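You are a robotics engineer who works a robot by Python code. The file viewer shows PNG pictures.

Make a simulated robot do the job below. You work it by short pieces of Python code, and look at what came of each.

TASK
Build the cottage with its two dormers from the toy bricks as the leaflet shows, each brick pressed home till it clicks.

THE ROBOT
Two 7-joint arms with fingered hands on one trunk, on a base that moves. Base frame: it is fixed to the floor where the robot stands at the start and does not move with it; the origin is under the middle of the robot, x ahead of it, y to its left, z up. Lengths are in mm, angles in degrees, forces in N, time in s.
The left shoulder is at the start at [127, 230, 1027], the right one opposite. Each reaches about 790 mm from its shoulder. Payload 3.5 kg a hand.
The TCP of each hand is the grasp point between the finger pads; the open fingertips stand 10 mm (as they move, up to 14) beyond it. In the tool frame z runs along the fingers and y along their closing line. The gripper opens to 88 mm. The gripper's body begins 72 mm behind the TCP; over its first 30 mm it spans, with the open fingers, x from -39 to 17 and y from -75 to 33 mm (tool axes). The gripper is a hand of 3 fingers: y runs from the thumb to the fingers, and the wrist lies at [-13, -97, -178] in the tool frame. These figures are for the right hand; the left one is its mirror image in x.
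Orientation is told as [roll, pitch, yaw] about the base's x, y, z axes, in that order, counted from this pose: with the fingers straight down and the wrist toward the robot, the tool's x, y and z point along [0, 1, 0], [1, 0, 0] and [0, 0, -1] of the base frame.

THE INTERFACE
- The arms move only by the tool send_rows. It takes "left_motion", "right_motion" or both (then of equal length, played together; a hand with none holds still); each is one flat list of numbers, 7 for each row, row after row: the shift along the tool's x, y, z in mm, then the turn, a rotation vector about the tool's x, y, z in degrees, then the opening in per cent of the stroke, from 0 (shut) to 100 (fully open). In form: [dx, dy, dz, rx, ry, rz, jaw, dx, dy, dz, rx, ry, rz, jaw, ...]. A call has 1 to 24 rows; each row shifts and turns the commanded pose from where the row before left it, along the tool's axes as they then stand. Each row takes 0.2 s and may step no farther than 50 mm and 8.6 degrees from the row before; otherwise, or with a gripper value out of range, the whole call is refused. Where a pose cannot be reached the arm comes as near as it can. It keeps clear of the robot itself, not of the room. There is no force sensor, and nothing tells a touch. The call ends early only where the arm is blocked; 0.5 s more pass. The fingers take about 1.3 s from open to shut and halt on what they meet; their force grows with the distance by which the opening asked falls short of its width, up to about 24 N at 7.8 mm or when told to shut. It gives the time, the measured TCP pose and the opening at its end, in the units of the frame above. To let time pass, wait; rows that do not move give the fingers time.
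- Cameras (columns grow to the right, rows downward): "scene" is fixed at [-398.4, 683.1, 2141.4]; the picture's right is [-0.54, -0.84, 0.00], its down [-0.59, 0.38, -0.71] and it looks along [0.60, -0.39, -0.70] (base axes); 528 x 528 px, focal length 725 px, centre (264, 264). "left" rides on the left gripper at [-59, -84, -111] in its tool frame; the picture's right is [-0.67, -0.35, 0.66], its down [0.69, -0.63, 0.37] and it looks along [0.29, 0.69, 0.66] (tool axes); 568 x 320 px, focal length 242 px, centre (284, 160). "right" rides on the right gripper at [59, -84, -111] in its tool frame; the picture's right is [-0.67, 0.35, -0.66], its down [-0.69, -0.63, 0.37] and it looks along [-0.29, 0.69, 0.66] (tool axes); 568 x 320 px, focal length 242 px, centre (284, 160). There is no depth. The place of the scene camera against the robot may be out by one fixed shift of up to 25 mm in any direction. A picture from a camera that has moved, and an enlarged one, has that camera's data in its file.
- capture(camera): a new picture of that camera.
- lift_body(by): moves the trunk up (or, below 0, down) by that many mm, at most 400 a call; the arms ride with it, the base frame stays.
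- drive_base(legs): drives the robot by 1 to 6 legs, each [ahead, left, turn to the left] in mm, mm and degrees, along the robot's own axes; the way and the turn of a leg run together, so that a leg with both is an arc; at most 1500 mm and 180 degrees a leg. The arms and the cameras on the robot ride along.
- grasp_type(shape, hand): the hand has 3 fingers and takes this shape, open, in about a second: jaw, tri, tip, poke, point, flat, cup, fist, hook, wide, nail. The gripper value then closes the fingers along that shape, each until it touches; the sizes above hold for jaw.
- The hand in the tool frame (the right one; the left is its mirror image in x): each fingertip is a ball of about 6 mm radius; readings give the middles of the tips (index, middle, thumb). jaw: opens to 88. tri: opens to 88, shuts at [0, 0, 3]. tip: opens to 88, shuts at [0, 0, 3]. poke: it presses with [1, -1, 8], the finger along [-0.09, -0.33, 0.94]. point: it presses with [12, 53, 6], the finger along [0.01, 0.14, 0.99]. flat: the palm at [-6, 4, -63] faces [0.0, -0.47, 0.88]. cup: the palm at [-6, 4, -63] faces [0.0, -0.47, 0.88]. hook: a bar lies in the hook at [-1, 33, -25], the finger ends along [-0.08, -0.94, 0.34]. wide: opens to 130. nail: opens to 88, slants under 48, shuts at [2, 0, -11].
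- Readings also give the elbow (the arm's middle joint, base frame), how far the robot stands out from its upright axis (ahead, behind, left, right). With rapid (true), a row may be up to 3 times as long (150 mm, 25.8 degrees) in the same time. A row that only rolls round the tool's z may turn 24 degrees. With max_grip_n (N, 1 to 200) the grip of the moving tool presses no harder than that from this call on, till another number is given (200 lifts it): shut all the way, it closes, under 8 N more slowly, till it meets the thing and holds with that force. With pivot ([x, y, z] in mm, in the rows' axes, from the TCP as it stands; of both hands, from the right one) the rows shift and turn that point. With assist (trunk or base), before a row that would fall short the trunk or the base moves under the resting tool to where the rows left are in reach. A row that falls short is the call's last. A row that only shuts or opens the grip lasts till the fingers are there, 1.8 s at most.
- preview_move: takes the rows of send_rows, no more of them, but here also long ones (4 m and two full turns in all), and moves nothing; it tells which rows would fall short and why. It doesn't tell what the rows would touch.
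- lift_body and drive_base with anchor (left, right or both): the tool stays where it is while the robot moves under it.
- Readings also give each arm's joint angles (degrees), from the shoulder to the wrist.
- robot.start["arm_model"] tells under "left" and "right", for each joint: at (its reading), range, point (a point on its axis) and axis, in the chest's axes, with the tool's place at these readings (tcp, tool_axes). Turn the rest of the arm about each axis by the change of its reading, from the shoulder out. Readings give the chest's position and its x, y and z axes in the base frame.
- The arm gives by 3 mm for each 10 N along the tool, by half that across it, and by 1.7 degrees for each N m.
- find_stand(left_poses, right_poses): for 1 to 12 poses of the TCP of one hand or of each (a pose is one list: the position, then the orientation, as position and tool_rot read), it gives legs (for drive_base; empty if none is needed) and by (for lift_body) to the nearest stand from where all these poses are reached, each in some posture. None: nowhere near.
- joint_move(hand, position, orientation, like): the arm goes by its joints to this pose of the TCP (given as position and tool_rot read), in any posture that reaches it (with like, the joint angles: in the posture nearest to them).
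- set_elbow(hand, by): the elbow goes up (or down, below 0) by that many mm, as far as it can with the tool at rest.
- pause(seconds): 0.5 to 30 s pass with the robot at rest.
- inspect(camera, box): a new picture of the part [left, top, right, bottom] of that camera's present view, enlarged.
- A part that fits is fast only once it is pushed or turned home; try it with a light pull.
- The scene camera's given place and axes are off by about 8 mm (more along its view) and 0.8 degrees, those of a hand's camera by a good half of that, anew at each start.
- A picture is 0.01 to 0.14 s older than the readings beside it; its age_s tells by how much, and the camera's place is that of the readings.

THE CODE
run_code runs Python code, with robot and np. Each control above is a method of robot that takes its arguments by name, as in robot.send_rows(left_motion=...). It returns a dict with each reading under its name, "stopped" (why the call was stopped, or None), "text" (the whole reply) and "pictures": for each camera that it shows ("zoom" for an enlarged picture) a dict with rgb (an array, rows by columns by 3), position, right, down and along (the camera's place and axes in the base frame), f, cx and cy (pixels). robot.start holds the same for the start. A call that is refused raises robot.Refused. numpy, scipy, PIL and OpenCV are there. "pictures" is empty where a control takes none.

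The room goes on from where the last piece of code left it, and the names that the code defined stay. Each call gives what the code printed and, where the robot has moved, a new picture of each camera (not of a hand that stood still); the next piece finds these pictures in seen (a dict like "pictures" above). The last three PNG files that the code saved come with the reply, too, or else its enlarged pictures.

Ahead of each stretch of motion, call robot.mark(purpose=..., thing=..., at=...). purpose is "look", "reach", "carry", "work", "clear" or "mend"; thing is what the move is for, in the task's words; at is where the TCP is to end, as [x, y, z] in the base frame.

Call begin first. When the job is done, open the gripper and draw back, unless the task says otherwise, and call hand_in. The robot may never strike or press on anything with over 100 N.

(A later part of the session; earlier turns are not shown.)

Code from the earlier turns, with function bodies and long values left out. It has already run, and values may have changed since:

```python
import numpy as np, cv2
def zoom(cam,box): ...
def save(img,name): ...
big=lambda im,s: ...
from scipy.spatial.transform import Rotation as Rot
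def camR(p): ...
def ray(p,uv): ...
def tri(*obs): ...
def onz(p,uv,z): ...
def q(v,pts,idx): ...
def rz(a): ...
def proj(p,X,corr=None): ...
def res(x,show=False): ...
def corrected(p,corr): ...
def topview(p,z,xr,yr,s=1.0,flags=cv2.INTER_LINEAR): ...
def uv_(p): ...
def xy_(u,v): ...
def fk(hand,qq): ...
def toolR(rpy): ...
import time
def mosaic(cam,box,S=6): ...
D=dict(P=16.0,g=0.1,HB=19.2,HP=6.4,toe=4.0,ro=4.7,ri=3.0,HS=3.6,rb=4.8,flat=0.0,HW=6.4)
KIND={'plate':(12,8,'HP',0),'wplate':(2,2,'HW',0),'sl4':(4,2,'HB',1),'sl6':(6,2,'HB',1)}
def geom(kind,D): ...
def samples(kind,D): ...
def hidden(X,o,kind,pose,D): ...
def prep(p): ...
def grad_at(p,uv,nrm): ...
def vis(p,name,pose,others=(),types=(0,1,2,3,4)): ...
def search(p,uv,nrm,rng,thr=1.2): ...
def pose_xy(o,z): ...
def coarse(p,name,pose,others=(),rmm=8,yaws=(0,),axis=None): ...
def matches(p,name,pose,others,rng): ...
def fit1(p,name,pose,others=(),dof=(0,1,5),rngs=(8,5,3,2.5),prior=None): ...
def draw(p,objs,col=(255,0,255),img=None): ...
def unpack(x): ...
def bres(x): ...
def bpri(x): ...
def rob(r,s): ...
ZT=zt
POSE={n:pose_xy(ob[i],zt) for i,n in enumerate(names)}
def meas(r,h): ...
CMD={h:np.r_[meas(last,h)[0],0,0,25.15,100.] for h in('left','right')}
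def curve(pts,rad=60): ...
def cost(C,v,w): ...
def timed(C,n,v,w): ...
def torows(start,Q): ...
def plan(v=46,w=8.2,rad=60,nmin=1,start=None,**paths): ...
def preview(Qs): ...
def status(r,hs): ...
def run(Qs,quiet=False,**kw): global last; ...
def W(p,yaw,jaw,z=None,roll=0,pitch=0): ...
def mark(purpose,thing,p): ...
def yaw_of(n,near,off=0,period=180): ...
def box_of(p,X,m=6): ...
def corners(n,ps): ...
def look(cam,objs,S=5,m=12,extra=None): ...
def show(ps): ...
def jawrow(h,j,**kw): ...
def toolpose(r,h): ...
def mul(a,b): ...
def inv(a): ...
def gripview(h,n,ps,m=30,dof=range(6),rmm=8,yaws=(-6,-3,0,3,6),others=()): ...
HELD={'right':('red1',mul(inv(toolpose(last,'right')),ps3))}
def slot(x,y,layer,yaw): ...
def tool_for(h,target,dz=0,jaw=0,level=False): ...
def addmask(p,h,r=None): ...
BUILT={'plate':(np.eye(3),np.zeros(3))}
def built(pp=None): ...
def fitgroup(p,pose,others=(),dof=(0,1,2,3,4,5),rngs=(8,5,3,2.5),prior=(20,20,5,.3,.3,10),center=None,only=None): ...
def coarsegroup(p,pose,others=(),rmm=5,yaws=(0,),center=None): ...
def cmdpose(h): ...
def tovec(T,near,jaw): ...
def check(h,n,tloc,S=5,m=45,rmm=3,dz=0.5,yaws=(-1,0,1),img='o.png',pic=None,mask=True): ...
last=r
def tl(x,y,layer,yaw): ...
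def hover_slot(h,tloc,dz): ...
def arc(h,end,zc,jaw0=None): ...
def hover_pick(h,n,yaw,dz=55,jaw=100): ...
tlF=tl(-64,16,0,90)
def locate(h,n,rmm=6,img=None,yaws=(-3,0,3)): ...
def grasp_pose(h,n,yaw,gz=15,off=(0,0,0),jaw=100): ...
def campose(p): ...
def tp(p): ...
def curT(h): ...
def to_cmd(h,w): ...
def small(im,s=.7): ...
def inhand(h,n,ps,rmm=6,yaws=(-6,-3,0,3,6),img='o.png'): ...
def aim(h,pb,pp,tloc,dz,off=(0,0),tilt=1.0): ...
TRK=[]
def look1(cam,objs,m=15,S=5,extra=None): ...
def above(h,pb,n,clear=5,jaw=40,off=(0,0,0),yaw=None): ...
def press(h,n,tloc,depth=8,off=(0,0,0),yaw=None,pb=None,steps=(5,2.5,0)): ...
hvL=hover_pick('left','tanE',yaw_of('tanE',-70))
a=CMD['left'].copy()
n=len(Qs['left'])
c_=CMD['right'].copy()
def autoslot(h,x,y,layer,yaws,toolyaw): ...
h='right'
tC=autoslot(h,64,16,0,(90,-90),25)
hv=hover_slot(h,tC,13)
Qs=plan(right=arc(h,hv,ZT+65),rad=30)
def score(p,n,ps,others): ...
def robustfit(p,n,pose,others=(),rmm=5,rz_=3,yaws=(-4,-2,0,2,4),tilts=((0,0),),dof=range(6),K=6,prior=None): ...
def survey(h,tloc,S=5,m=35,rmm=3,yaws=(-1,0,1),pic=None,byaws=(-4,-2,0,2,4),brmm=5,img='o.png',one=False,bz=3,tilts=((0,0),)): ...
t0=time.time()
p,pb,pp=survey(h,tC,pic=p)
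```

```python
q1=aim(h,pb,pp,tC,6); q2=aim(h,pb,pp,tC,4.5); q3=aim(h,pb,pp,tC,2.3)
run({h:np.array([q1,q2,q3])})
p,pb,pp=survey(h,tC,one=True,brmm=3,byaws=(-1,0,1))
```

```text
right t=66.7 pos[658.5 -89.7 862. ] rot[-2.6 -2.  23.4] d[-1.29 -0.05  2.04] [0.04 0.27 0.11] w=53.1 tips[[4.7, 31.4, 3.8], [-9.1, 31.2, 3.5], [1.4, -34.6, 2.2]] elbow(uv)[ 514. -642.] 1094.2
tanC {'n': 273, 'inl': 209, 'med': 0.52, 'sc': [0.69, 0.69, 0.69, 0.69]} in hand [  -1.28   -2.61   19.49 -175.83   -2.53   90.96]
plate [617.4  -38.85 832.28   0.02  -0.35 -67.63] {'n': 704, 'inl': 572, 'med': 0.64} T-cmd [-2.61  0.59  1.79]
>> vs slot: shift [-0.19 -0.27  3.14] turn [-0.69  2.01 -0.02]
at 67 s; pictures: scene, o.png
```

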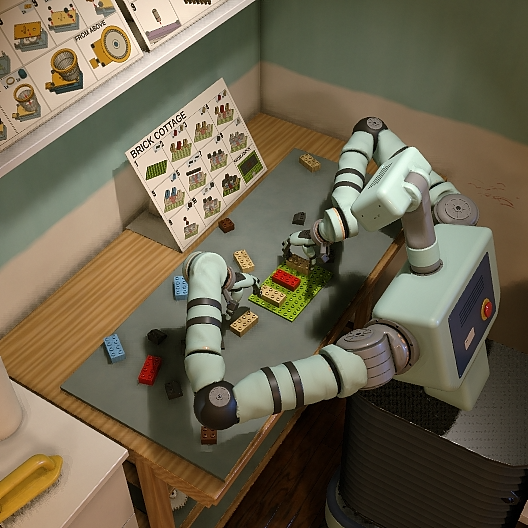

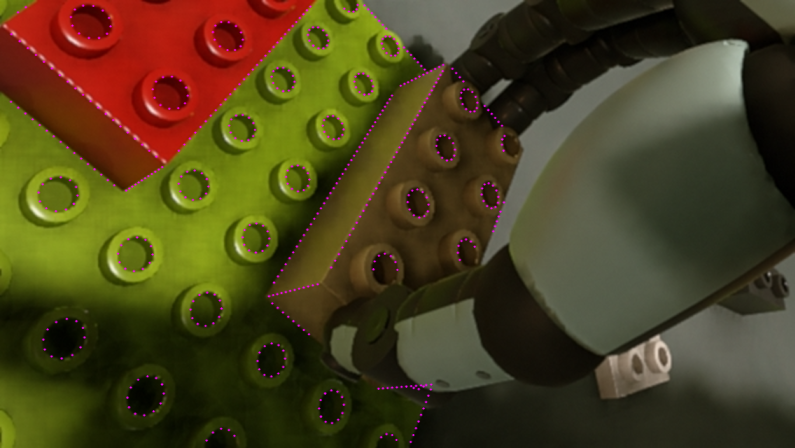

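```python
def release(h,pb,jopen=90,jpress=40,off=(0,0,0),clear=3,yaw=None):
    n=HELD.pop(h)[0]; o1=CMD[h].copy(); o1[6]=jopen
    up=above(h,pb,n,clear=clear,jaw=jopen,off=off,yaw=yaw); sh=up.copy(); sh[6]=jpress
    mark('work',THING(n),up-[0,0,10,0,0,0,0])
    m=o1.copy(); m[2]=(o1[2]+2*up[2])/3; m[3:6]=(o1[3:6]+up[3:6])/2
    run({h:np.array([o1,m,up,sh])})
def THING(n):
    return {'tan':'tan 2x4 brick','red':'red 2x4 brick','blu':'blue 2x4 brick','bro':'brown chimney brick','whi':'white dormer brick','wpl':'white doorstep plate','sl4':'2x4 roof slope','sl6':'2x6 roof slope'}.get(n[:3],'2x2 roof slope')
def check(h,n,tloc,S=5,m=35,rmm=3,dz=0.0,yaws=(-1,0,1),img='o.png',pic=None,zs=(0,1.5,3.2)):
    tg=mul(POSE['plate'],(tloc[0],tloc[1]+[0,0,dz])); p=pic or look(h,[(n,tg)],S=S,m=m)
    if h!='scene': addmask(p,h)
    sv=BUILT.pop(n,None)
    pp=coarsegroup(p,POSE['plate'],[(n,tg)],rmm=rmm,yaws=yaws,center=tg[1]); tg=mul(pp,(tloc[0],tloc[1]+[0,0,dz]))
    pp,i2=fitgroup(p,pp,[(n,tg)],center=tg[1],rngs=(10,8,5,3,2.5,2.5)); oth=built(pp)
    pb,i1=robustfit(p,n,mul(pp,(tloc[0],tloc[1]+[0,0,max(1.5,dz)])),oth,rmm=1.5,rz_=3,yaws=(-1,0,1),tilts=((0,0),(0,2.5),(0,-2.5)),prior=[3,3,5,4,4,3])
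    rel=mul(inv(mul(pp,tloc)),pb); sh=tloc[0]@rel[1]; tn=tloc[0]@np.degrees(Rot.from_matrix(rel[0]).as_rotvec())
    print('plate',show(pp),i2); print('>>',n,i1,'vs slot: shift',sh,'turn',tn)
    if img: save(small(draw(p,oth+[(n,pb)])),img)
    if sv is not None: BUILT[n]=sv
    if h!='scene' and i2['inl']>0.6*i2['n']: POSE['plate']=pp
    return p,pb,sh,tn
def done(n,tloc): BUILT[n]=tloc; POSE[n]=mul(POSE['plate'],tloc)
release(h,pb)
p,pb,sh,tn=check(h,'tanC',tC,dz=3,img=None)
if np.abs(sh[:2]).max()<0.6 and abs(tn[2])<1:
    press(h,'tanC',tC,8); p,pb,sh,tn=check(h,'tanC',tC)
```

```text
right t=70.0 pos[657.5 -90.5 876.9] rot[ 0.2  0.1 23.4] d[-1.33  1.41  1.54] [0.2  0.1  0.11] w=33.4 tips[[4.5, 23.5, 2.9], [-9.5, 23.1, 3.0], [0.4, -22.2, 3.1]] elbow(uv)[ 504. -655.] 1098.3
plate [617.16 -40.03 833.24  -0.06  -0.2  -67.55] {'n': 677, 'inl': 581, 'med': 0.49}
>> tanC {'n': 320, 'inl': 302, 'med': 0.33, 'sc': [0.81, 0.81, 0.81, 0.81]} vs slot: shift [-0.   -0.05  2.49] turn [-4.12  0.82 -0.17]
right t=71.2 pos[658.1 -91.4 870.3] rot[ 0.5 -1.1 23.5] d[-0.74  0.84 11.44] [ 0.5  -1.1   0.21] w=37.1 tips[[5.3, 23.6, 3.2], [-9.6, 22.8, 1.8], [0.6, -24.6, 2.6]] elbow(uv)[ 508. -657.] 1091.8
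plate [617.98 -39.83 832.41  -0.12  -0.13 -67.5 ] {'n': 660, 'inl': 561, 'med': 0.52}
>> tanC {'n': 310, 'inl': 277, 'med': 0.39, 'sc': [0.75, 0.74, 0.74, 0.74]} vs slot: shift [0.05 0.01 0.83] turn [-1.76 -0.   -0.13]
at 71 s; pictures: scene, right, o.png
```

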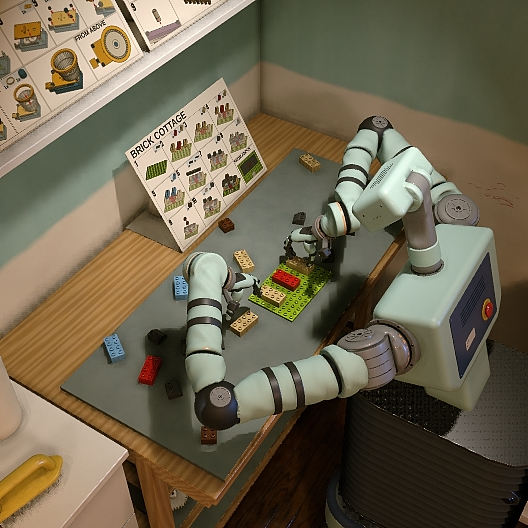

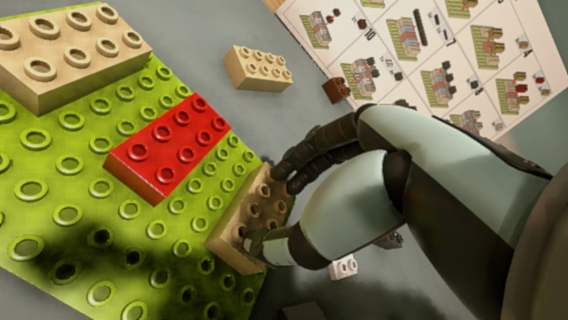

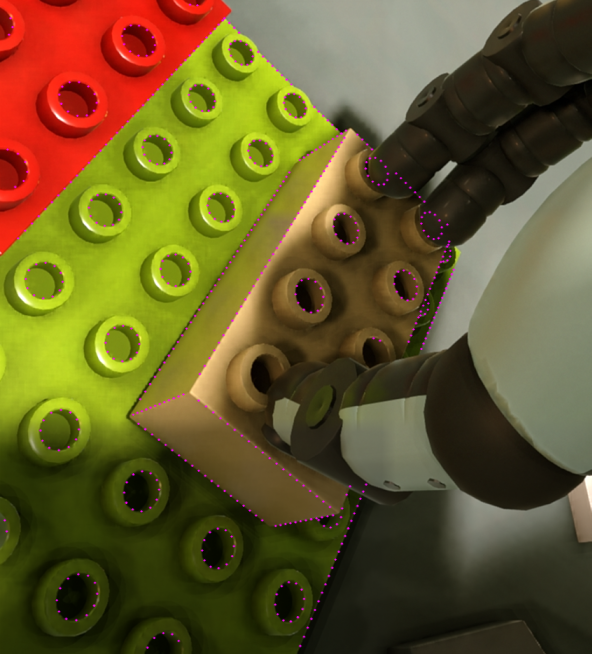

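```python
def tips_on(h,p,pb,n):
    T=tp(p); print('tips in brick frame (z over its top):',[(mul(inv(pb),T)[0]@t+mul(inv(pb),T)[1]-[0,0,D[KIND[n][2]]]).round(1).tolist() for t in last[h+'_fingertips']],'T-cmd',T[1]-CMD[h][:3])
tips_on(h,p,pb,'tanC')
q1=CMD[h].copy(); q1[4]-=2; q2=CMD[h].copy(); q2[4]-=4
run({h:np.array([q1,q2])})
p,pb,sh,tn=check(h,'tanC',tC); tips_on(h,p,pb,'tanC')
```

```text
tips in brick frame (z over its top): [[23.2, 6.9, 7.7], [22.6, -8.0, 8.9], [-24.9, 1.2, 5.8]] T-cmd [-1.56  0.65  9.28]
right t=72.1 pos[656.8 -90.7 868.6] rot[ 0.4 -4.4 23. ] d[-2.04  1.54  9.74] [ 0.4  -0.4  -0.29] w=37.0 tips[[5.3, 23.6, 3.2], [-8.7, 23.9, 2.7], [-1.6, -24.2, 1.9]] elbow(uv)[ 510. -648.] 1094.3
plate [616.75 -38.9  833.49  -0.16  -0.03 -67.5 ] {'n': 654, 'inl': 564, 'med': 0.54}
>> tanC {'n': 320, 'inl': 292, 'med': 0.33, 'sc': [0.8, 0.8, 0.8, 0.8]} vs slot: shift [ 0.    0.03 -0.21] turn [ 0.13  0.09 -0.11]
tips in brick frame (z over its top): [[23.0, 6.9, 8.1], [23.5, -7.1, 8.5], [-24.7, -0.6, 5.7]] T-cmd [-3.9   1.24  9.  ]
at 72 s; pictures: scene, right, o.png
```

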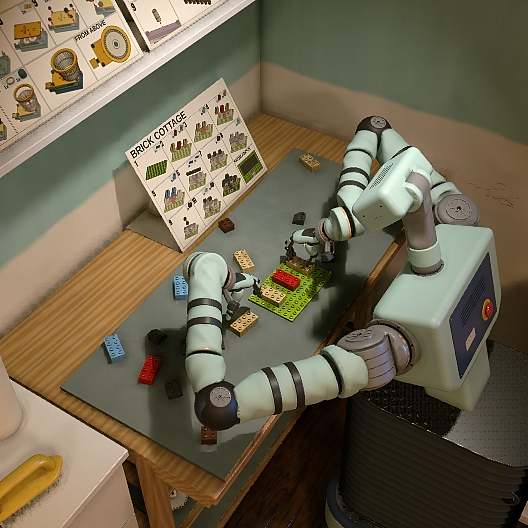

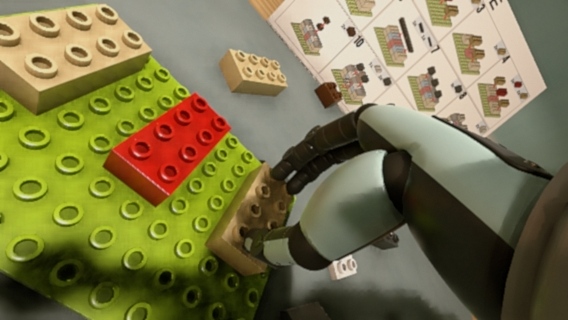

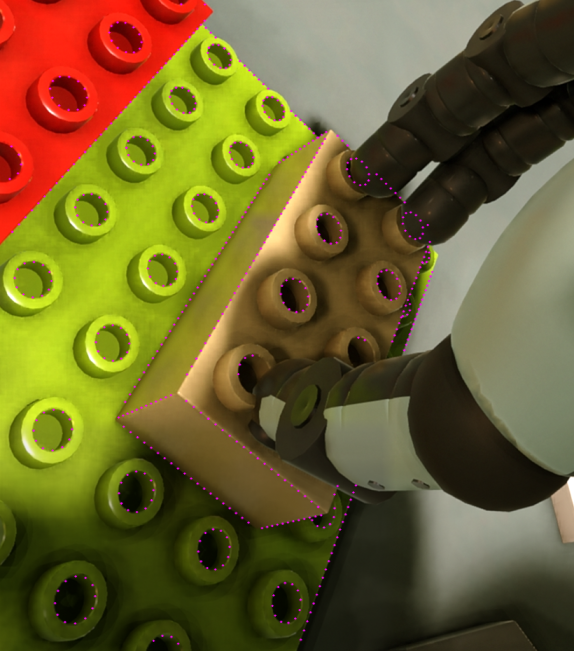

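```python
done('tanC',tC)
locate('left','tanE',img='o.png')
def grasp_pose(h,n,yaw,gz=14,off=(0,0,0),jaw=100,xo=1.5):
    sx=1 if h=='right' else -1
    return to_cmd(h,W(POSE[n][1]+POSE[n][0]@np.array(off,float)+toolR([0,0,yaw])@[sx*xo,0,0]+[0,0,gz],yaw,jaw))
for n,near in(('tanB',-60),('tanA',0)):
    hvR=hover_pick('right',n,yaw_of(n,near)); a=CMD['right'].copy(); a[2]=hvR[2]+5; a[6]=55; a[4]=0
    Qs=plan(right=[a,hvR],rad=25); _=preview(Qs)
```

```text
tanE was [575.11 124.98 832.68   0.     0.   -74.14] seen [573.14 123.85 832.82   0.     0.   -74.17] {'n': 454, 'inl': 444, 'med': 0.34}
13 rows: right hand would fall short: row 6 (row 6: joint 4, 7 at its end (1 is at the shoulder); short by 38.0 mm and 8.0 degrees; another posture of the arm reaches the last pose; with assist the robot looks for a place from which the rows are in reach)
right fingertips at the last pose, as now bent (base frame): [[817.0, -489.0, 899.0], [805.0, -496.0, 899.0], [789.0, -450.0, 900.0]]
12 rows: every row is in reach
right fingertips at the last pose, as now bent (base frame): [[1021.0, -363.0, 899.0], [1022.0, -377.0, 899.0], [974.0, -371.0, 900.0]]
at 72 s; pictures: scene, o.png
```

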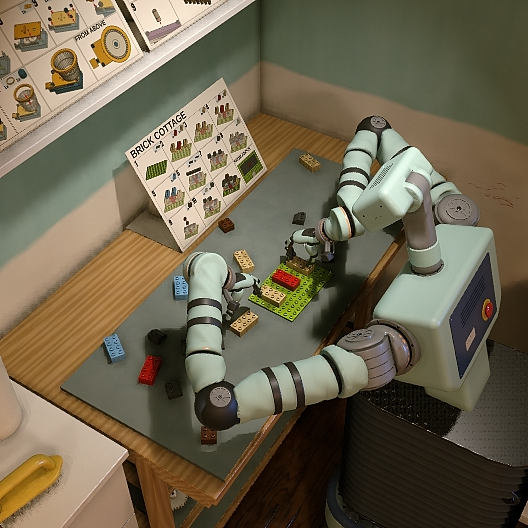

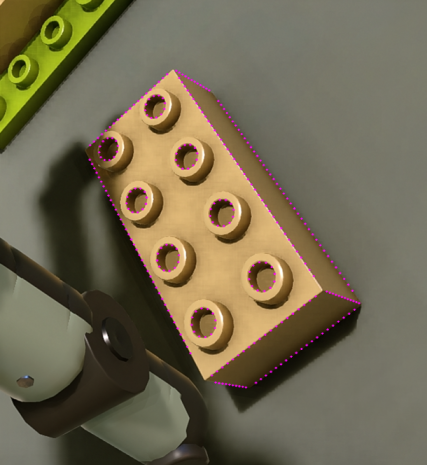

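```python
def pad(Qs):
    n=max(len(Q) for Q in Qs.values()); return {h:np.vstack([Q]+[Q[-1:]]*(n-len(Q))) for h,Q in Qs.items()}
def grab_rows(h,g,nclose=8):
    Q=plan(**{h:[g]},v=30,nmin=3)[h]; c_=g.copy(); c_[6]=0; return np.vstack([Q,g]+[c_]*nclose)
def expect_held(h,n,g):
    # in-hand pose foreseen from the planned grasp
    off=CMD[h][:3]-curT(h)[1]; HELD[h]=(n,mul(inv((toolR(g[3:6]),g[:3]-off)),POSE[n]))
gL=grasp_pose('left','tanE',yaw_of('tanE',-74)); expect_held('left','tanE',gL)
Qs=pad({'right':Qs['right'],'left':grab_rows('left',gL,7)})
mark('reach','tan 2x4 bricks',gL); run(Qs,max_grip_n=11)
def inhand(h,img='o.png',rmm=5):
    n,inh=HELD[h]; ps=mul(curT(h),inh); p=addmask(look1(h,[(n,ps)],m=12),h)
    ps2,info=robustfit(p,n,ps,rmm=rmm,rz_=2,yaws=(-6,-3,0,3,6)); HELD[h]=(n,mul(inv(tp(p)),ps2)); print(n,info,'in hand',show(HELD[h][1]))
    if img: save(small(draw(p,[(n,ps2)]),.5),img)
inhand('left')
```

```text
right t=75.6 pos[ 996.8 -369.5  902.4] rot[0.1 0.3 2.3] d[-2.56 -0.84  0.72] [ 0.1   0.3  -0.17] w=80.0 tips[[5.0, 49.9, 2.1], [-10.8, 50.2, 3.2], [0.4, -50.2, 1.4]] elbow(uv)[ 364. -808.] 1066.0
left t=75.6 pos[573.7 121.  845.6] rot[ -0.1  -0.3 -74.2] d[ 0.52 -0.27 -0.4 ] [-0.1  -0.3  -0.03] w=52.8 tips[[-4.7, 28.7, 2.9], [8.8, 29.6, 3.2], [0.0, -36.6, 3.2]] elbow(uv)[418. 176.] 977.5
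tanE {'n': 229, 'inl': 218, 'med': 0.27, 'sc': [0.89, 0.89, 0.89, 0.89]} in hand [   1.01   -1.37   12.69 -179.63   -0.42   88.64]
at 77 s; pictures: scene, right, left, o.png
```

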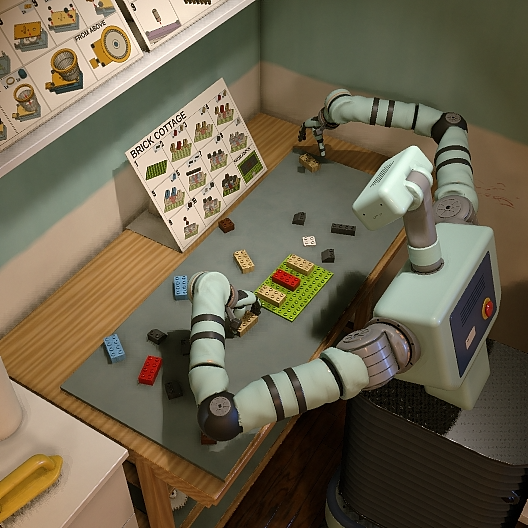

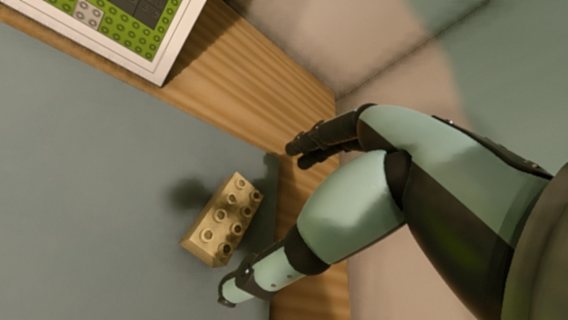

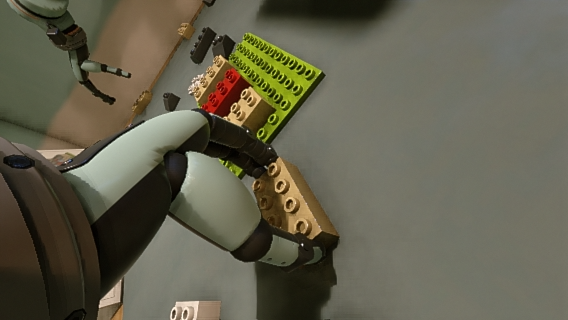

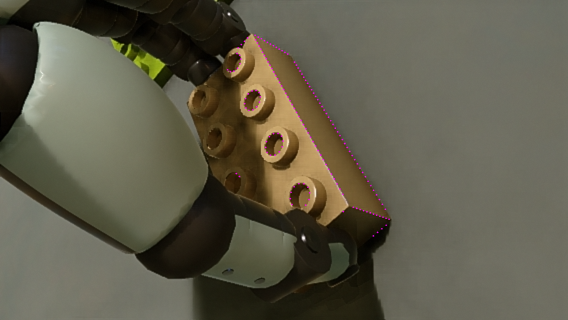

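```python
h='left'; tE=autoslot(h,-32,16,0,(90,-90),25)
hv=hover_slot(h,tE,29)
Qs=plan(left=arc(h,hv,ZT+68),rad=25)
mark('carry','tan 2x4 brick',hv); run(Qs)
p,pb,pp=survey(h,tE,rmm=5,one=True)
```

```text
left t=80.4 pos[620.6  -3.6 881.1] rot[ 0.1  0.2 21.1] d[-0.34  0.05  0.54] [ 0.1   0.2  -0.04] w=50.5 tips[[-4.7, 28.7, 2.9], [9.6, 29.2, 3.0], [-1.3, -35.6, 2.3]] elbow(uv)[513.  30.] 1103.6
tanE {'n': 217, 'inl': 186, 'med': 0.37, 'sc': [0.83, 0.83, 0.83, 0.83]} in hand [  1.06  -1.65  12.97 179.6   -0.89  88.49]
plate [620.36 -38.67 832.82   0.21  -0.05 -67.7 ] {'n': 1146, 'inl': 932, 'med': 0.59} T-cmd [-0.07  1.58 -1.21]
>> vs slot: shift [-2.74 -3.21 27.1 ] turn [-1.43 -0.32  0.14]
at 81 s; pictures: scene, left, o.png
```

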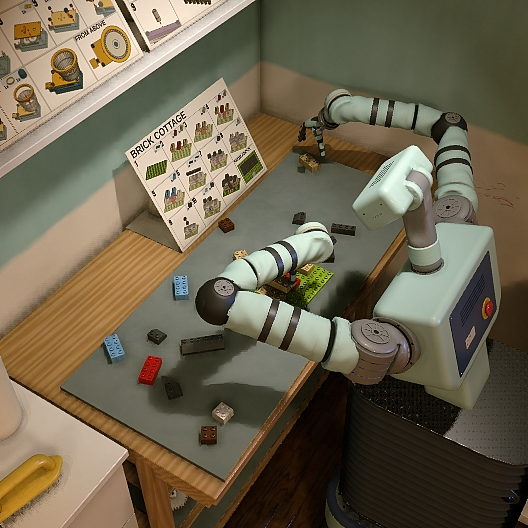

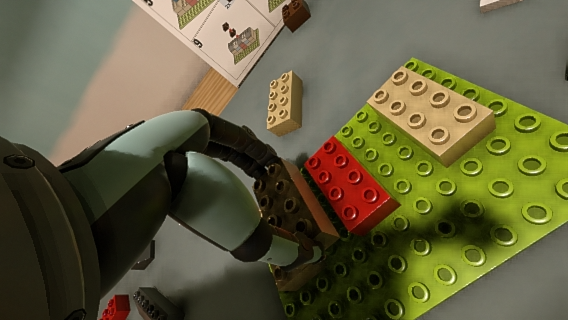

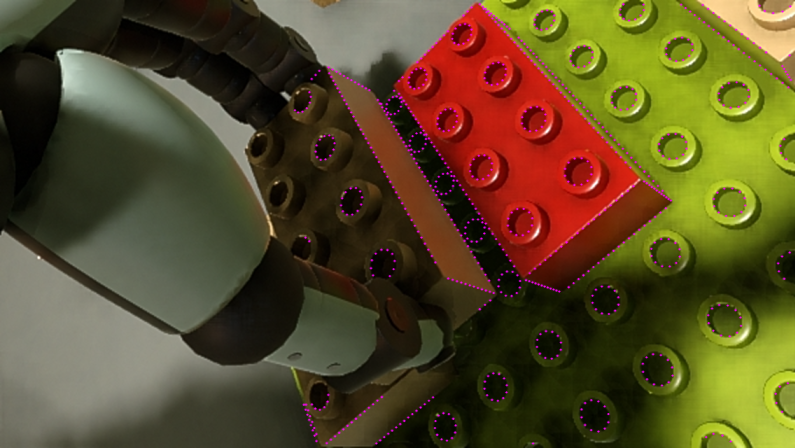

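```python
q1=aim(h,pb,pp,tE,24); q2=aim(h,pb,pp,tE,20.8)
run({h:np.array([q1,q2])})
p,pb,pp=survey(h,tE,rmm=3,one=True,brmm=2,byaws=(-1,0,1),bz=2)
```

```text
left t=84.1 pos[625.3  -4.9 875.1] rot[ 0.3 -1.3 20.9] d[0.6  0.26 0.8 ] [-0.05  0.12 -0.1 ] w=50.5 tips[[-4.7, 28.7, 2.9], [9.6, 29.2, 3.0], [-1.3, -35.6, 2.3]] elbow(uv)[520.  27.] 1095.5
tanE {'n': 224, 'inl': 190, 'med': 0.36, 'sc': [0.83, 0.83, 0.83, 0.83]} in hand [  0.96  -1.55  13.05 179.56  -0.8   88.28]
plate [619.18 -39.12 832.39   0.24   0.1  -67.74] {'n': 1040, 'inl': 831, 'med': 0.58} T-cmd [-1.87  1.41 -0.93]
>> vs slot: shift [-0.45 -0.36 21.35] turn [ 0.16 -0.27  0.36]
at 85 s; pictures: scene, left, o.png
```

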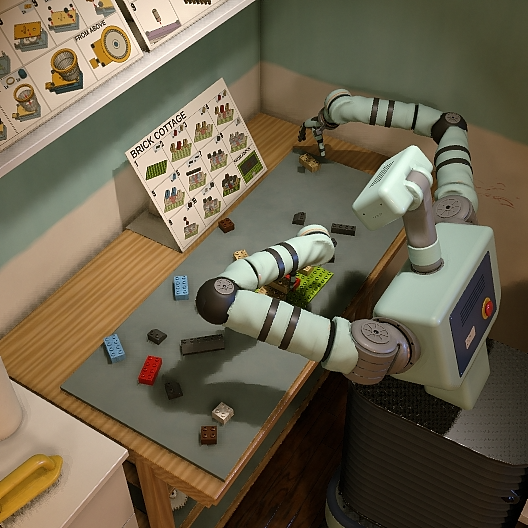

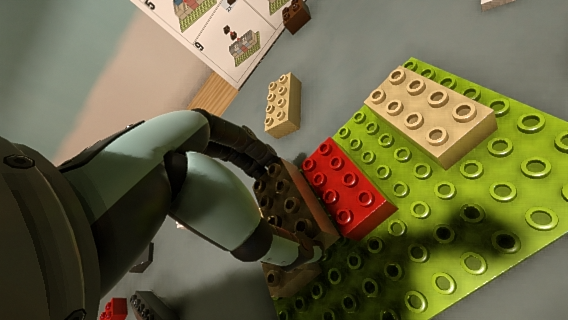

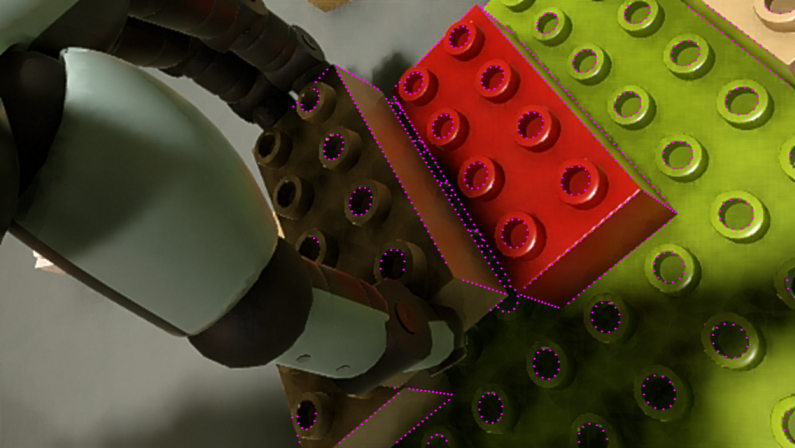

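```python
q1=aim(h,pb,pp,tE,20,tilt=0.5); q2=aim(h,pb,pp,tE,17.5,tilt=0.5); q3=aim(h,pb,pp,tE,15,tilt=0.5)
run({h:np.array([q1,q2,q3])})
p,pb,pp=survey(h,tE,rmm=3,one=True,brmm=2,byaws=(-1,0,1),bz=4)
```

```text
left t=88.2 pos[626.3  -3.8 868.7] rot[ 0.5 -1.2 20.5] d[1.06 1.65 0.75] [ 0.01  0.14 -0.13] w=50.5 tips[[-4.7, 28.7, 2.9], [9.6, 29.2, 3.0], [-1.3, -35.6, 2.3]] elbow(uv)[520.  26.] 1092.6
tanE {'n': 182, 'inl': 163, 'med': 0.4, 'sc': [0.76, 0.76, 0.76, 0.76]} in hand [   1.83   -0.24   14.01 -179.46    0.17   88.67]
plate [620.3  -40.24 832.46   0.27   0.07 -67.77] {'n': 1010, 'inl': 837, 'med': 0.56} T-cmd [-0.19  0.57 -0.93]
>> vs slot: shift [-0.88  1.97 13.99] turn [ 1.05  0.85 -0.37]
at 89 s; pictures: scene, left, o.png
```

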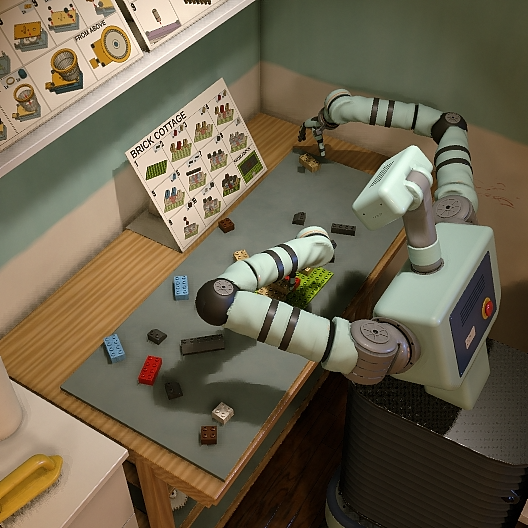

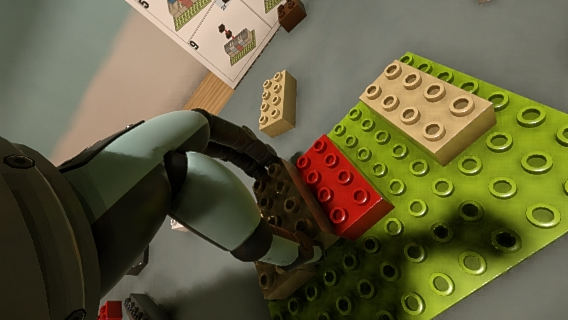

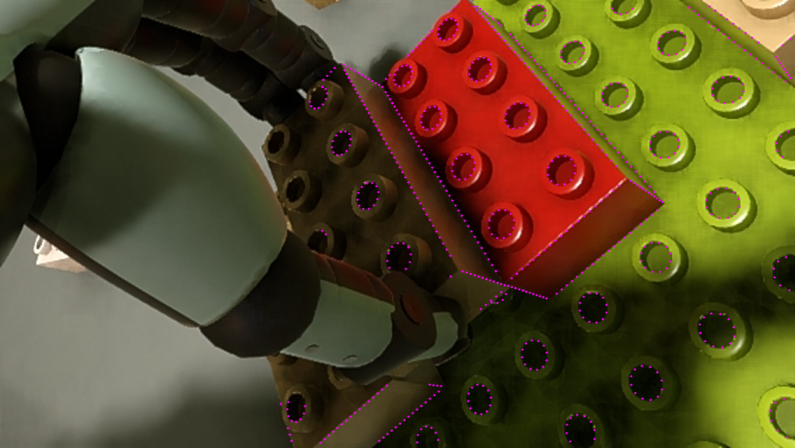

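```python
def snapx(h,p,pb,pp,tloc,x=0.0):
    # slide the fitted pose along the line of sight until it lies between the neighbours' walls
    d=pb[1]+[0,0,15]-p['position']; d/=np.linalg.norm(d); tg=mul(pp,tloc); ex=pp[0][:,0]
    t=(x-(pb[1]-tg[1])@ex)/(d@ex); pb2=(pb[0],pb[1]+t*d); print('snapped',pp[0].T@(pb2[1]-tg[1])); return pb2
inh=TRK[-2][4]; pb2=mul(tp(p),inh); HELD[h]=('tanE',inh); print(pp[0].T@(pb2[1]-mul(pp,tE)[1]))
q1=aim(h,pb2,pp,tE,10,tilt=0); q2=aim(h,pb2,pp,tE,5,tilt=0); q3=aim(h,pb2,pp,tE,2.0,tilt=0)
run({h:np.array([q1,q2,q3])})
p,pb,pp=survey(h,tE,rmm=3,one=True,brmm=2,byaws=(-1,0,1),bz=3); _=snapx(h,p,pb,pp,tE)
```

```text
[-0.04  0.62 14.93]
left t=92.3 pos[625.4  -5.7 856.3] rot[ 0.3 -1.3 20.5] d[ 0.67 -0.01  1.29] [-0.19  0.04 -0.12] w=50.7 tips[[-4.7, 28.7, 2.9], [10.3, 29.2, 4.0], [-1.3, -35.6, 2.3]] elbow(uv)[521.  25.] 1078.7
tanE {'n': 171, 'inl': 145, 'med': 0.5, 'sc': [0.72, 0.72, 0.72, 0.72]} in hand [   1.06   -1.76   13.3  -179.17   -1.83   88.5 ]
plate [619.18 -39.42 832.96   0.23   0.11 -68.33] {'n': 863, 'inl': 723, 'med': 0.53} T-cmd [-0.98  1.59  1.05]
>> vs slot: shift [-0.34 -0.13  3.22] turn [-0.9   1.13  0.29]
snapped [ 0.   -0.62  3.81]
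at 93 s; pictures: scene, left, o.png
```

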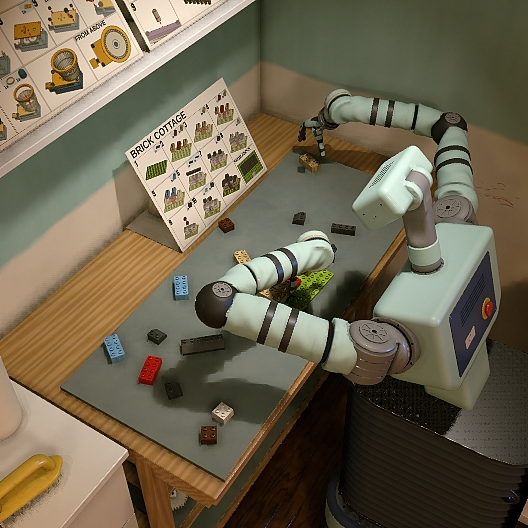

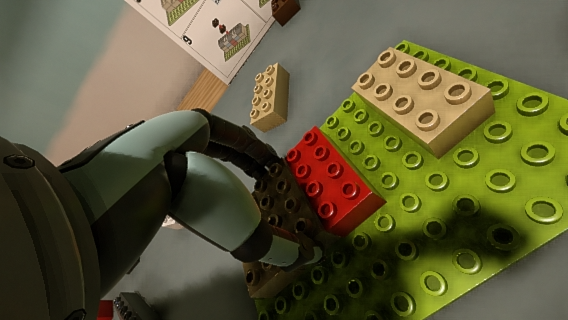

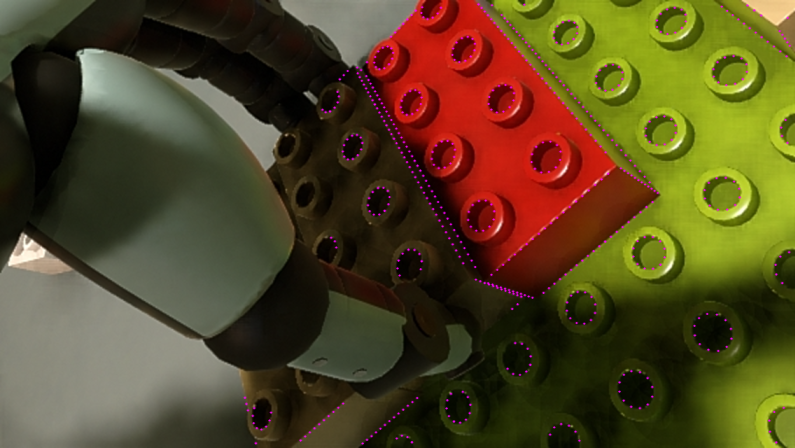

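```python
def above(h,pb,n,clear=5,jaw=40,off=(0,0,0),yaw=None,pitch=-3):
    sx=1 if h=='right' else -1; yw=CMD[h][5] if yaw is None else yaw
    top=pb[1]+pb[0]@(np.array(off,float)+[0,0,D[KIND[n][2]]])
    return to_cmd(h,W(top+[0,0,9+D['HS']+clear]+toolR([0,0,yw])@[sx*1.0,0,0],yw,jaw,pitch=pitch))
def press(h,n,tloc,depth=8,off=(0,0,0),yaw=None,steps=(5,2.5,0),pitch=-3):
    seat=mul(POSE['plate'],tloc); sx=1 if h=='right' else -1; yw=CMD[h][5] if yaw is None else yaw
    top=seat[1]+seat[0]@(np.array(off,float)+[0,0,D[KIND[n][2]]])
    e=to_cmd(h,W(top+[0,0,9-depth]+toolR([0,0,yw])@[sx*1.0,0,0],yw,CMD[h][6],pitch=pitch))
    f=e.copy(); f[2]=min(CMD[h][2],e[2]+depth+6)
    Q=[f]+[e+[0,0,s,0,0,0,0] for s in steps if e[2]+s<f[2]]
    run({h:np.array(Q)})
def finish(h,pb,tloc,depth=8,jopen=90,jpress=40,off=(0,0,0),pitch=-3,tol=0.7):
    n=HELD[h][0]; release(h,pb,jopen=jopen,jpress=jpress,off=off,clear=4)
    p,pb,sh,tn=check(h,n,tloc,dz=3,img='a.png')
    if np.abs(sh[:2]).max()<tol and abs(tn[2])<1.5 and sh[2]<4.5:
        press(h,n,tloc,depth,off=off,pitch=pitch); p,pb,sh,tn=check(h,n,tloc,img='a.png'); tips_on(h,p,pb,n)
    else: print('NOT PRESSED')
    return p,pb,sh,tn
p,pb,sh,tn=finish(h,pb,tE)
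```

```text
left t=99.7 pos[625.   -5.7 877.4] rot[-0.1 -2.8 20.5] d[ 1.38  0.63 -0.18] [-0.1   0.2  -0.12] w=35.4 tips[[-4.9, 22.6, 2.5], [8.7, 23.9, 4.2], [-0.3, -24.2, 1.1]] elbow(uv)[520.  27.] 1095.1
plate [619.72 -38.73 832.88   0.23   0.08 -69.37] {'n': 880, 'inl': 730, 'med': 0.54}
>> tanE {'n': 280, 'inl': 236, 'med': 0.41, 'sc': [0.77, 0.77, 0.77, 0.77]} vs slot: shift [ 0.09 -0.21  3.23] turn [-1.04  0.46  0.34]
left t=105.8 pos[624.2  -6.8 869.9] rot[-0.2 -2.5 20.4] d[-0.08 -0.72  9.84] [-0.2   0.5  -0.22] w=36.7 tips[[-4.9, 22.6, 2.5], [10.1, 23.8, 3.3], [0.7, -24.7, 2.1]] elbow(uv)[521.  27.] 1089.2
plate [619.47 -39.79 832.52   0.2    0.12 -69.28] {'n': 782, 'inl': 572, 'med': 0.76}
>> tanE {'n': 240, 'inl': 198, 'med': 0.54, 'sc': [0.69, 0.69, 0.69, 0.69]} vs slot: shift [ 0.28  0.02 -0.31] turn [-0.46 -0.51 -0.19]
tips in brick frame (z over its top): [[22.0, -6.9, 10.5], [23.2, 8.1, 9.7], [-25.3, -1.3, 8.9]] T-cmd [-0.99 -0.25  9.44]
at 109 s; pictures: scene, left, a.png
```

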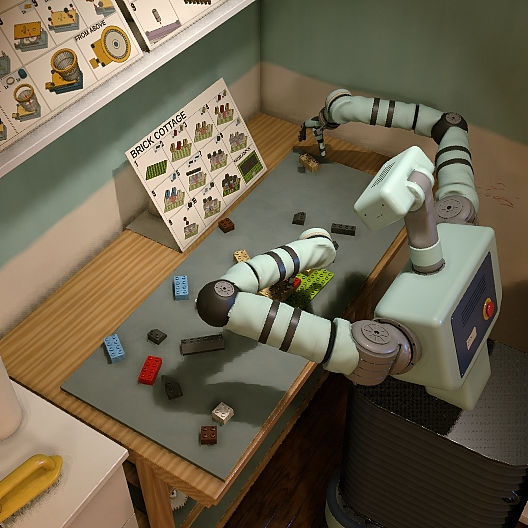

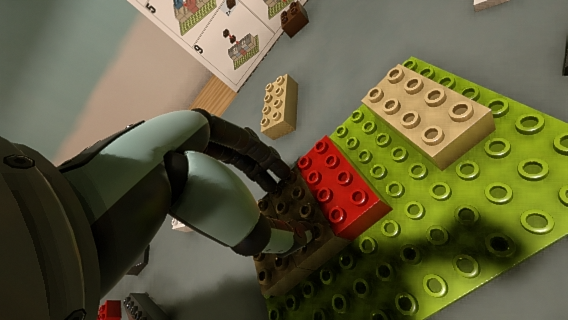

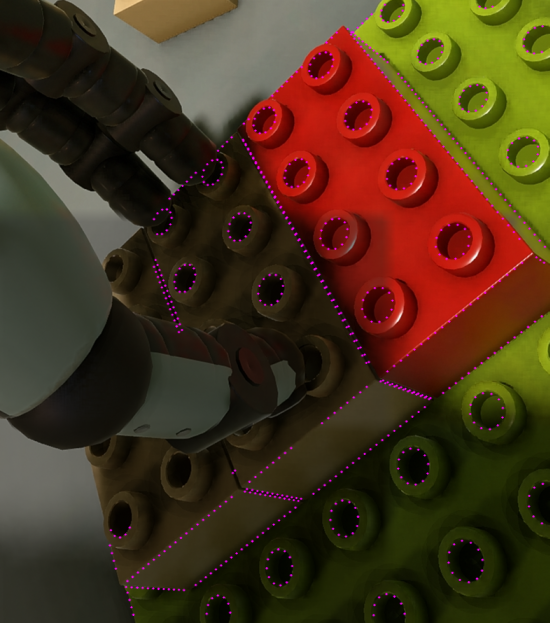

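```python
done('tanE',tE)
_check=check
def check(h,n,tloc,dz=0.0,pic=None,**kw):
    tg=mul(POSE['plate'],(tloc[0],tloc[1]+[0,0,dz]))
    return _check(h,n,tloc,dz=dz,pic=pic or look1(h,[(n,tg)],m=18),**kw)
def leave_to(h,hv,zc=None,rad=25):
    a=CMD[h].copy(); a[2]=max(hv[2]+3,a[2]+32) if zc is None else zc; a[3:5]=0; a[6]=(a[6]+2*hv[6])/3
    pts=[a,hv]
    if a[2]>hv[2]+15: b=hv.copy(); b[2]=(a[2]+hv[2])/2+8; b[:2]+=(a[:2]-hv[:2])*0.1; pts=[a,b,hv]
    return plan(**{h:pts},rad=rad)[h]
def swap(hout,hv,hin,n,yaw,force=11,nclose=7,thing=None,zc=None,**gk):
    locate(hin,n); yaw=yaw_of(n,yaw,period=90); g=grasp_pose(hin,n,yaw,**gk); expect_held(hin,n,g)
    Qs=pad({hout:leave_to(hout,hv,zc),hin:grab_rows(hin,g,nclose)})
    r=preview(Qs)
    if 'every row is in reach' not in r['text']: raise RuntimeError('reach')
    mark('reach',thing or THING(n),g); run(Qs,max_grip_n=force); inhand(hin,img='a.png')
_preview=preview
def preview(Qs,quiet=True):
    st={h:CMD[h] for h in Qs}; n=len(next(iter(Qs.values())))
    k=np.unique(np.round(np.linspace(0,n-1,min(n,24))).astype(int))
    r=robot.preview_move(**{h+'_motion':torows(st[h],Q[k]) for h,Q in Qs.items()}); print(n,'rows:',r['text'].split('\n')[0]); return r
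swap('left',hover_pick('left','red2',yaw_of('red2',-46)),'right','tanA',2)
```

```text
tanA was [ 999.36 -368.66  832.68    0.      0.      2.47] seen [ 999.39 -367.48  833.18    0.      0.      2.47] {'n': 443, 'inl': 411, 'med': 0.37}
11 rows: every row is in reach
left t=119.1 pos[575.3 371.5 903.3] rot[  0.2  -0.1 -46.2] d[1.53 1.   1.62] [ 0.2  -0.1   0.28] w=81.9 tips[[-4.6, 49.4, 1.4], [8.3, 50.1, 3.1], [-0.2, -49.0, 1.0]] elbow(uv)[370. 202.] 1039.1
right t=119.1 pos[1003.7 -366.5  847.3] rot[0.1 0.2 2.3] d[-0.95 -1.63  0.43] [ 0.1   0.2  -0.17] w=51.5 tips[[4.2, 32.1, 3.2], [-10.0, 31.7, 2.1], [0.1, -34.0, 1.2]] elbow(uv)[ 372. -807.] 1046.4
tanA {'n': 222, 'inl': 189, 'med': 0.39, 'sc': [0.72, 0.72, 0.72, 0.67]} in hand [ -4.34  -0.71  13.49 179.79  -0.08  90.42]
at 120 s; pictures: scene, right, left, a.png
```

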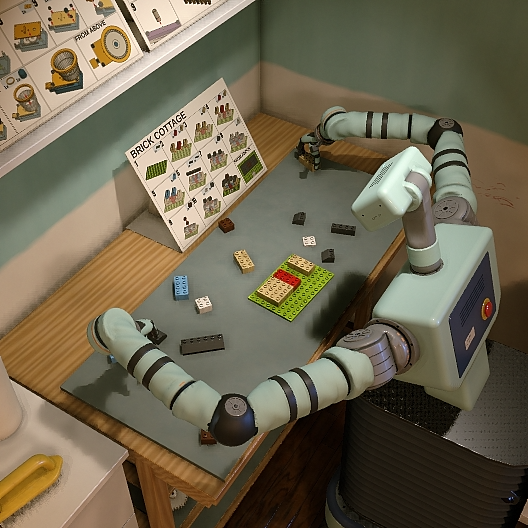

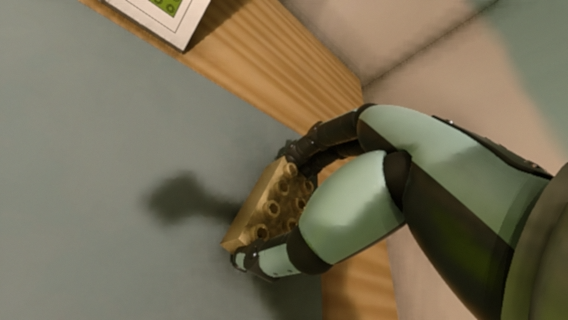

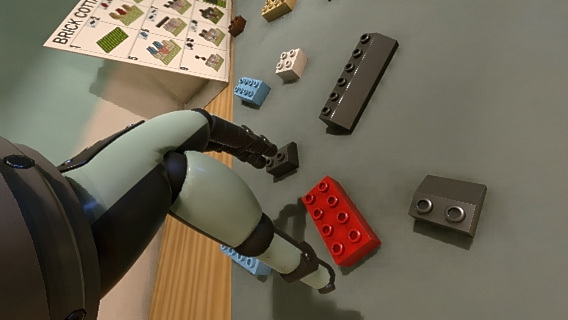

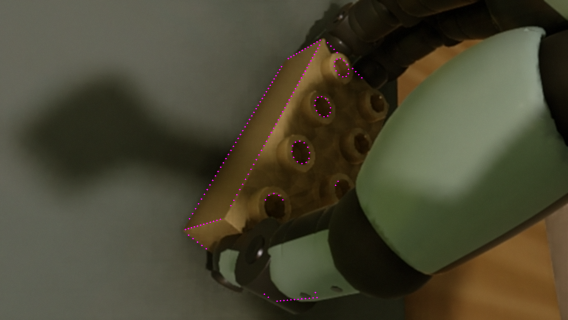

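```python
OFFS={}
_look,_look1=look,look1
def look(cam,*a,**k):
    p=_look(cam,*a,**k)
    if cam!='scene': OFFS[cam]=CMD[cam][:3]-tp(p)[1]
    return p
def look1(cam,*a,**k):
    p=_look1(cam,*a,**k)
    if cam!='scene': OFFS[cam]=CMD[cam][:3]-tp(p)[1]
    return p
def to_cmd(h,w):
    c_=np.array(w,float); c_[:3]+=OFFS[h]; return c_
def expect_held(h,n,g): HELD[h]=(n,mul(inv((toolR(g[3:6]),g[:3]-OFFS[h])),POSE[n]))
PB={'left':np.array([0,0,0.]),'right':np.array([-2.5,-0.5,0])}   # how each camera sees the plate
CB={'left':np.array([-1.0,1.0,0.]),'right':np.array([-2.8,0.8,0.5])}  # tool minus command near the plate
SEENBY=['left']
def carry(h,tloc,dz,zc,rad=25):
    if SEENBY[0]!=h: POSE['plate']=(POSE['plate'][0],POSE['plate'][1]+PB[h]-PB[SEENBY[0]]); SEENBY[0]=h
    pp=POSE['plate']; POSE['plate']=(rz(show(pp)[5]),np.r_[pp[1][:2],ZT])
    hv=tool_for(h,mul(POSE['plate'],tloc),dz=dz,level=True); hv[:3]-=CB[h]
    Qs=plan(**{h:arc(h,hv,zc)},rad=rad); r=preview(Qs)
    if 'every row is in reach' not in r['text']: raise RuntimeError('reach')
    mark('carry',THING(HELD[h][0]),hv); run(Qs)
    return survey(h,tloc,rmm=5,one=True)
h='right'; tA=autoslot(h,32,16,0,(90,-90),22)
p,pb,pp=carry(h,tA,28,ZT+68)
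```

```text
13 rows: every row is in reach
right t=125.8 pos[645.1 -59.6 879. ] rot[ 0.2  0.4 20.8] d[-0.05  1.45 -1.11] [ 0.2   0.4  -0.34] w=51.7 tips[[5.0, 31.2, 3.3], [-10.0, 31.7, 2.1], [0.1, -32.7, 3.4]] elbow(uv)[ 518. -615.] 1105.3
tanA {'n': 205, 'inl': 155, 'med': 0.43, 'sc': [0.65, 0.65, 0.65, 0.65]} in hand [  -3.95   -0.65   13.57 -178.38    0.29   90.06]
plate [617.34 -40.29 832.79   0.1   -0.19 -69.39] {'n': 1001, 'inl': 781, 'med': 0.63} T-cmd [-1.1   1.35 -1.52]
>> vs slot: shift [-0.4   1.48 25.65] turn [-0.26  1.95  0.11]
at 127 s; pictures: scene, right, o.png
```

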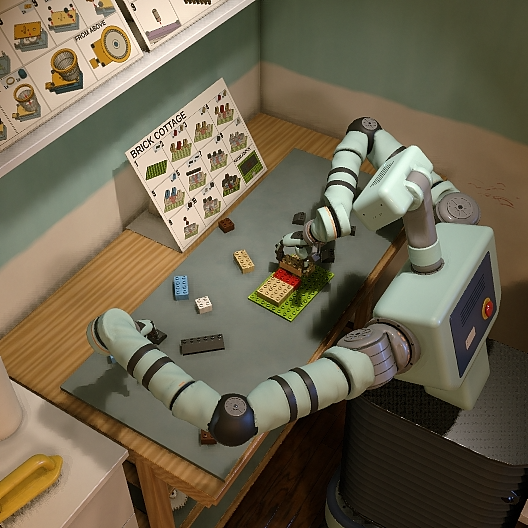

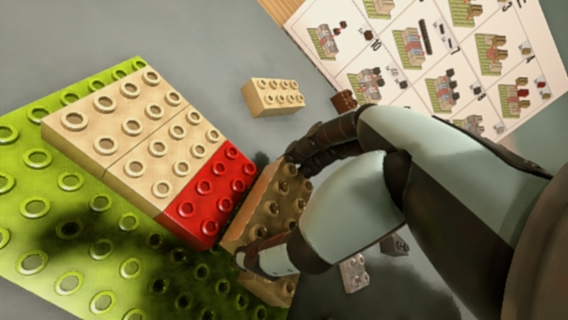

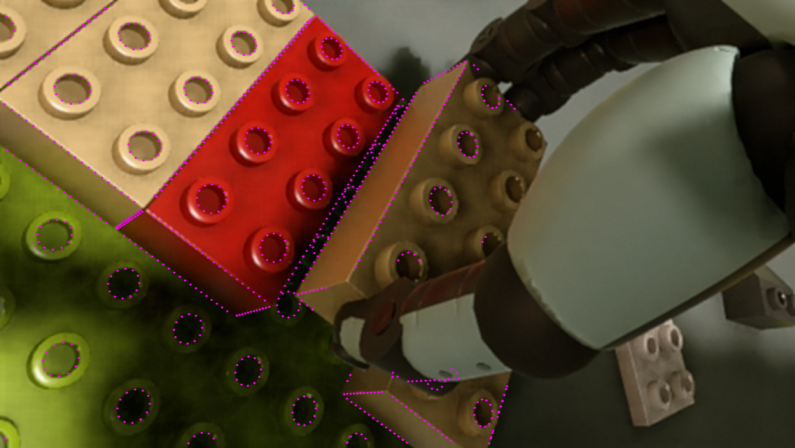

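```python
def addmask(p,h,r=None):
    r=r or last; T=tp(p); S=p['f']/241.5; m=np.zeros(p['rgb'].shape[:2],np.uint8)
    def b2(u,v):
        if h=='left': u=568-u
        return (int((u-284)*S+p['cx']),int((v-160)*S+p['cy']))
    tq=[np.array(proj(p,T[0]@t+T[1])) for t in r[h+'_fingertips']]; I=lambda a:tuple(int(x) for x in a)
    op=np.clip((-r[h+'_fingertips'][2][1])/50,0,1)   # thumb opening
    k=np.array(b2(318-14*op,208+42*op)); c_=b2(352,190+6*op)
    cv2.line(m,I(tq[2]),I(k),255,int(33*S)); cv2.line(m,I(k),c_,255,int(48*S)); cv2.circle(m,c_,int(47*S),255,-1)
    cv2.fillPoly(m,[np.array([b2(*a) for a in[(345,110),(380,98),(568,150),(568,320),(450,320),(400,228),(345,215)]])],255)
    for t in tq[:2]:
        e=np.array(b2(360,135)); cv2.line(m,I(t+(e-t)*0.3),I(e),255,int(18*S))
    p['mask']=m; return p
q1=aim(h,pb,pp,tA,22.5,tilt=0.8); q2=aim(h,pb,pp,tA,20.8,tilt=0.8)
run({h:np.array([q1,q2])})
p,pb,pp=survey(h,tA,rmm=3,S=4,m=14,brmm=2,byaws=(-1,0,1),bz=2)
```

```text
right t=129.4 pos[643.2 -60.2 876.5] rot[-1.4 -0.1 20.8] d[-0.55  1.43  1.35] [ 0.16  0.1  -0.24] w=51.7 tips[[5.0, 31.2, 3.3], [-10.0, 31.7, 2.1], [0.1, -32.7, 3.4]] elbow(uv)[ 519. -608.] 1108.9
tanA {'n': 251, 'inl': 215, 'med': 0.42, 'sc': [0.65, 0.65, 0.65, 0.65]} in hand [  -4.48    0.3    14.46 -178.76    0.66   89.92]
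plate [617.15 -40.34 833.42   0.33  -0.13 -69.2 ] {'n': 530, 'inl': 464, 'med': 0.5} T-cmd [-2.7   0.86  0.25]
>> vs slot: shift [ 0.48 -0.47 21.03] turn [ 0.27 -0.04  0.11]
at 132 s; pictures: scene, right, o.png
```

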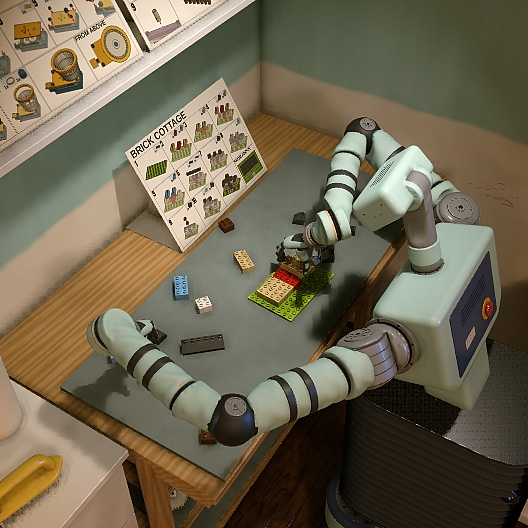

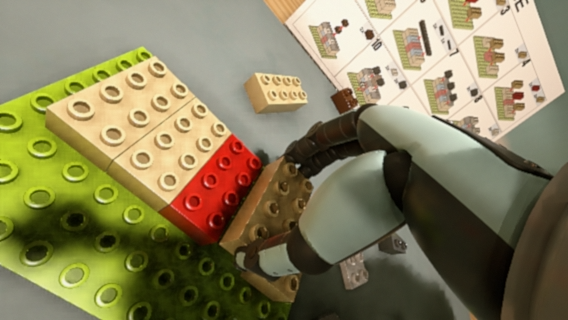

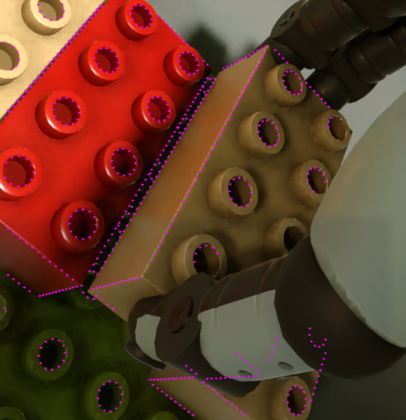

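```python
o=(0.15,-0.2)
q1=aim(h,pb,pp,tA,20,off=o,tilt=0); q2=aim(h,pb,pp,tA,17.5,off=o,tilt=0); q3=aim(h,pb,pp,tA,14.5,off=o,tilt=0)
run({h:np.array([q1,q2,q3])})
p,pb,pp=survey(h,tA,rmm=3,one=True,brmm=2,byaws=(-1,0,1),bz=4); pb2=snapx(h,p,pb,pp,tA)
```

```text
right t=134.5 pos[642.5 -61.  871.5] rot[-1.4 -0.1 20.8] d[-1.44  0.22  2.88] [ 0.16  0.1  -0.13] w=51.9 tips[[5.4, 31.1, 3.6], [-10.0, 31.7, 2.1], [0.1, -32.7, 3.4]] elbow(uv)[ 523. -605.] 1104.7
tanA {'n': 241, 'inl': 185, 'med': 0.59, 'sc': [0.59, 0.58, 0.58, 0.58]} in hand [ -4.8   -1.08  12.61 175.8   -0.08  90.53]
plate [617.3  -38.81 832.96   0.12  -0.1  -69.25] {'n': 847, 'inl': 664, 'med': 0.58} T-cmd [-2.11  2.14  1.33]
>> vs slot: shift [ 0.81 -1.28 17.98] turn [-0.24 -5.53 -0.4 ]
snapped [-0.   -2.29 19.3 ]
at 135 s; pictures: scene, right, o.png
```

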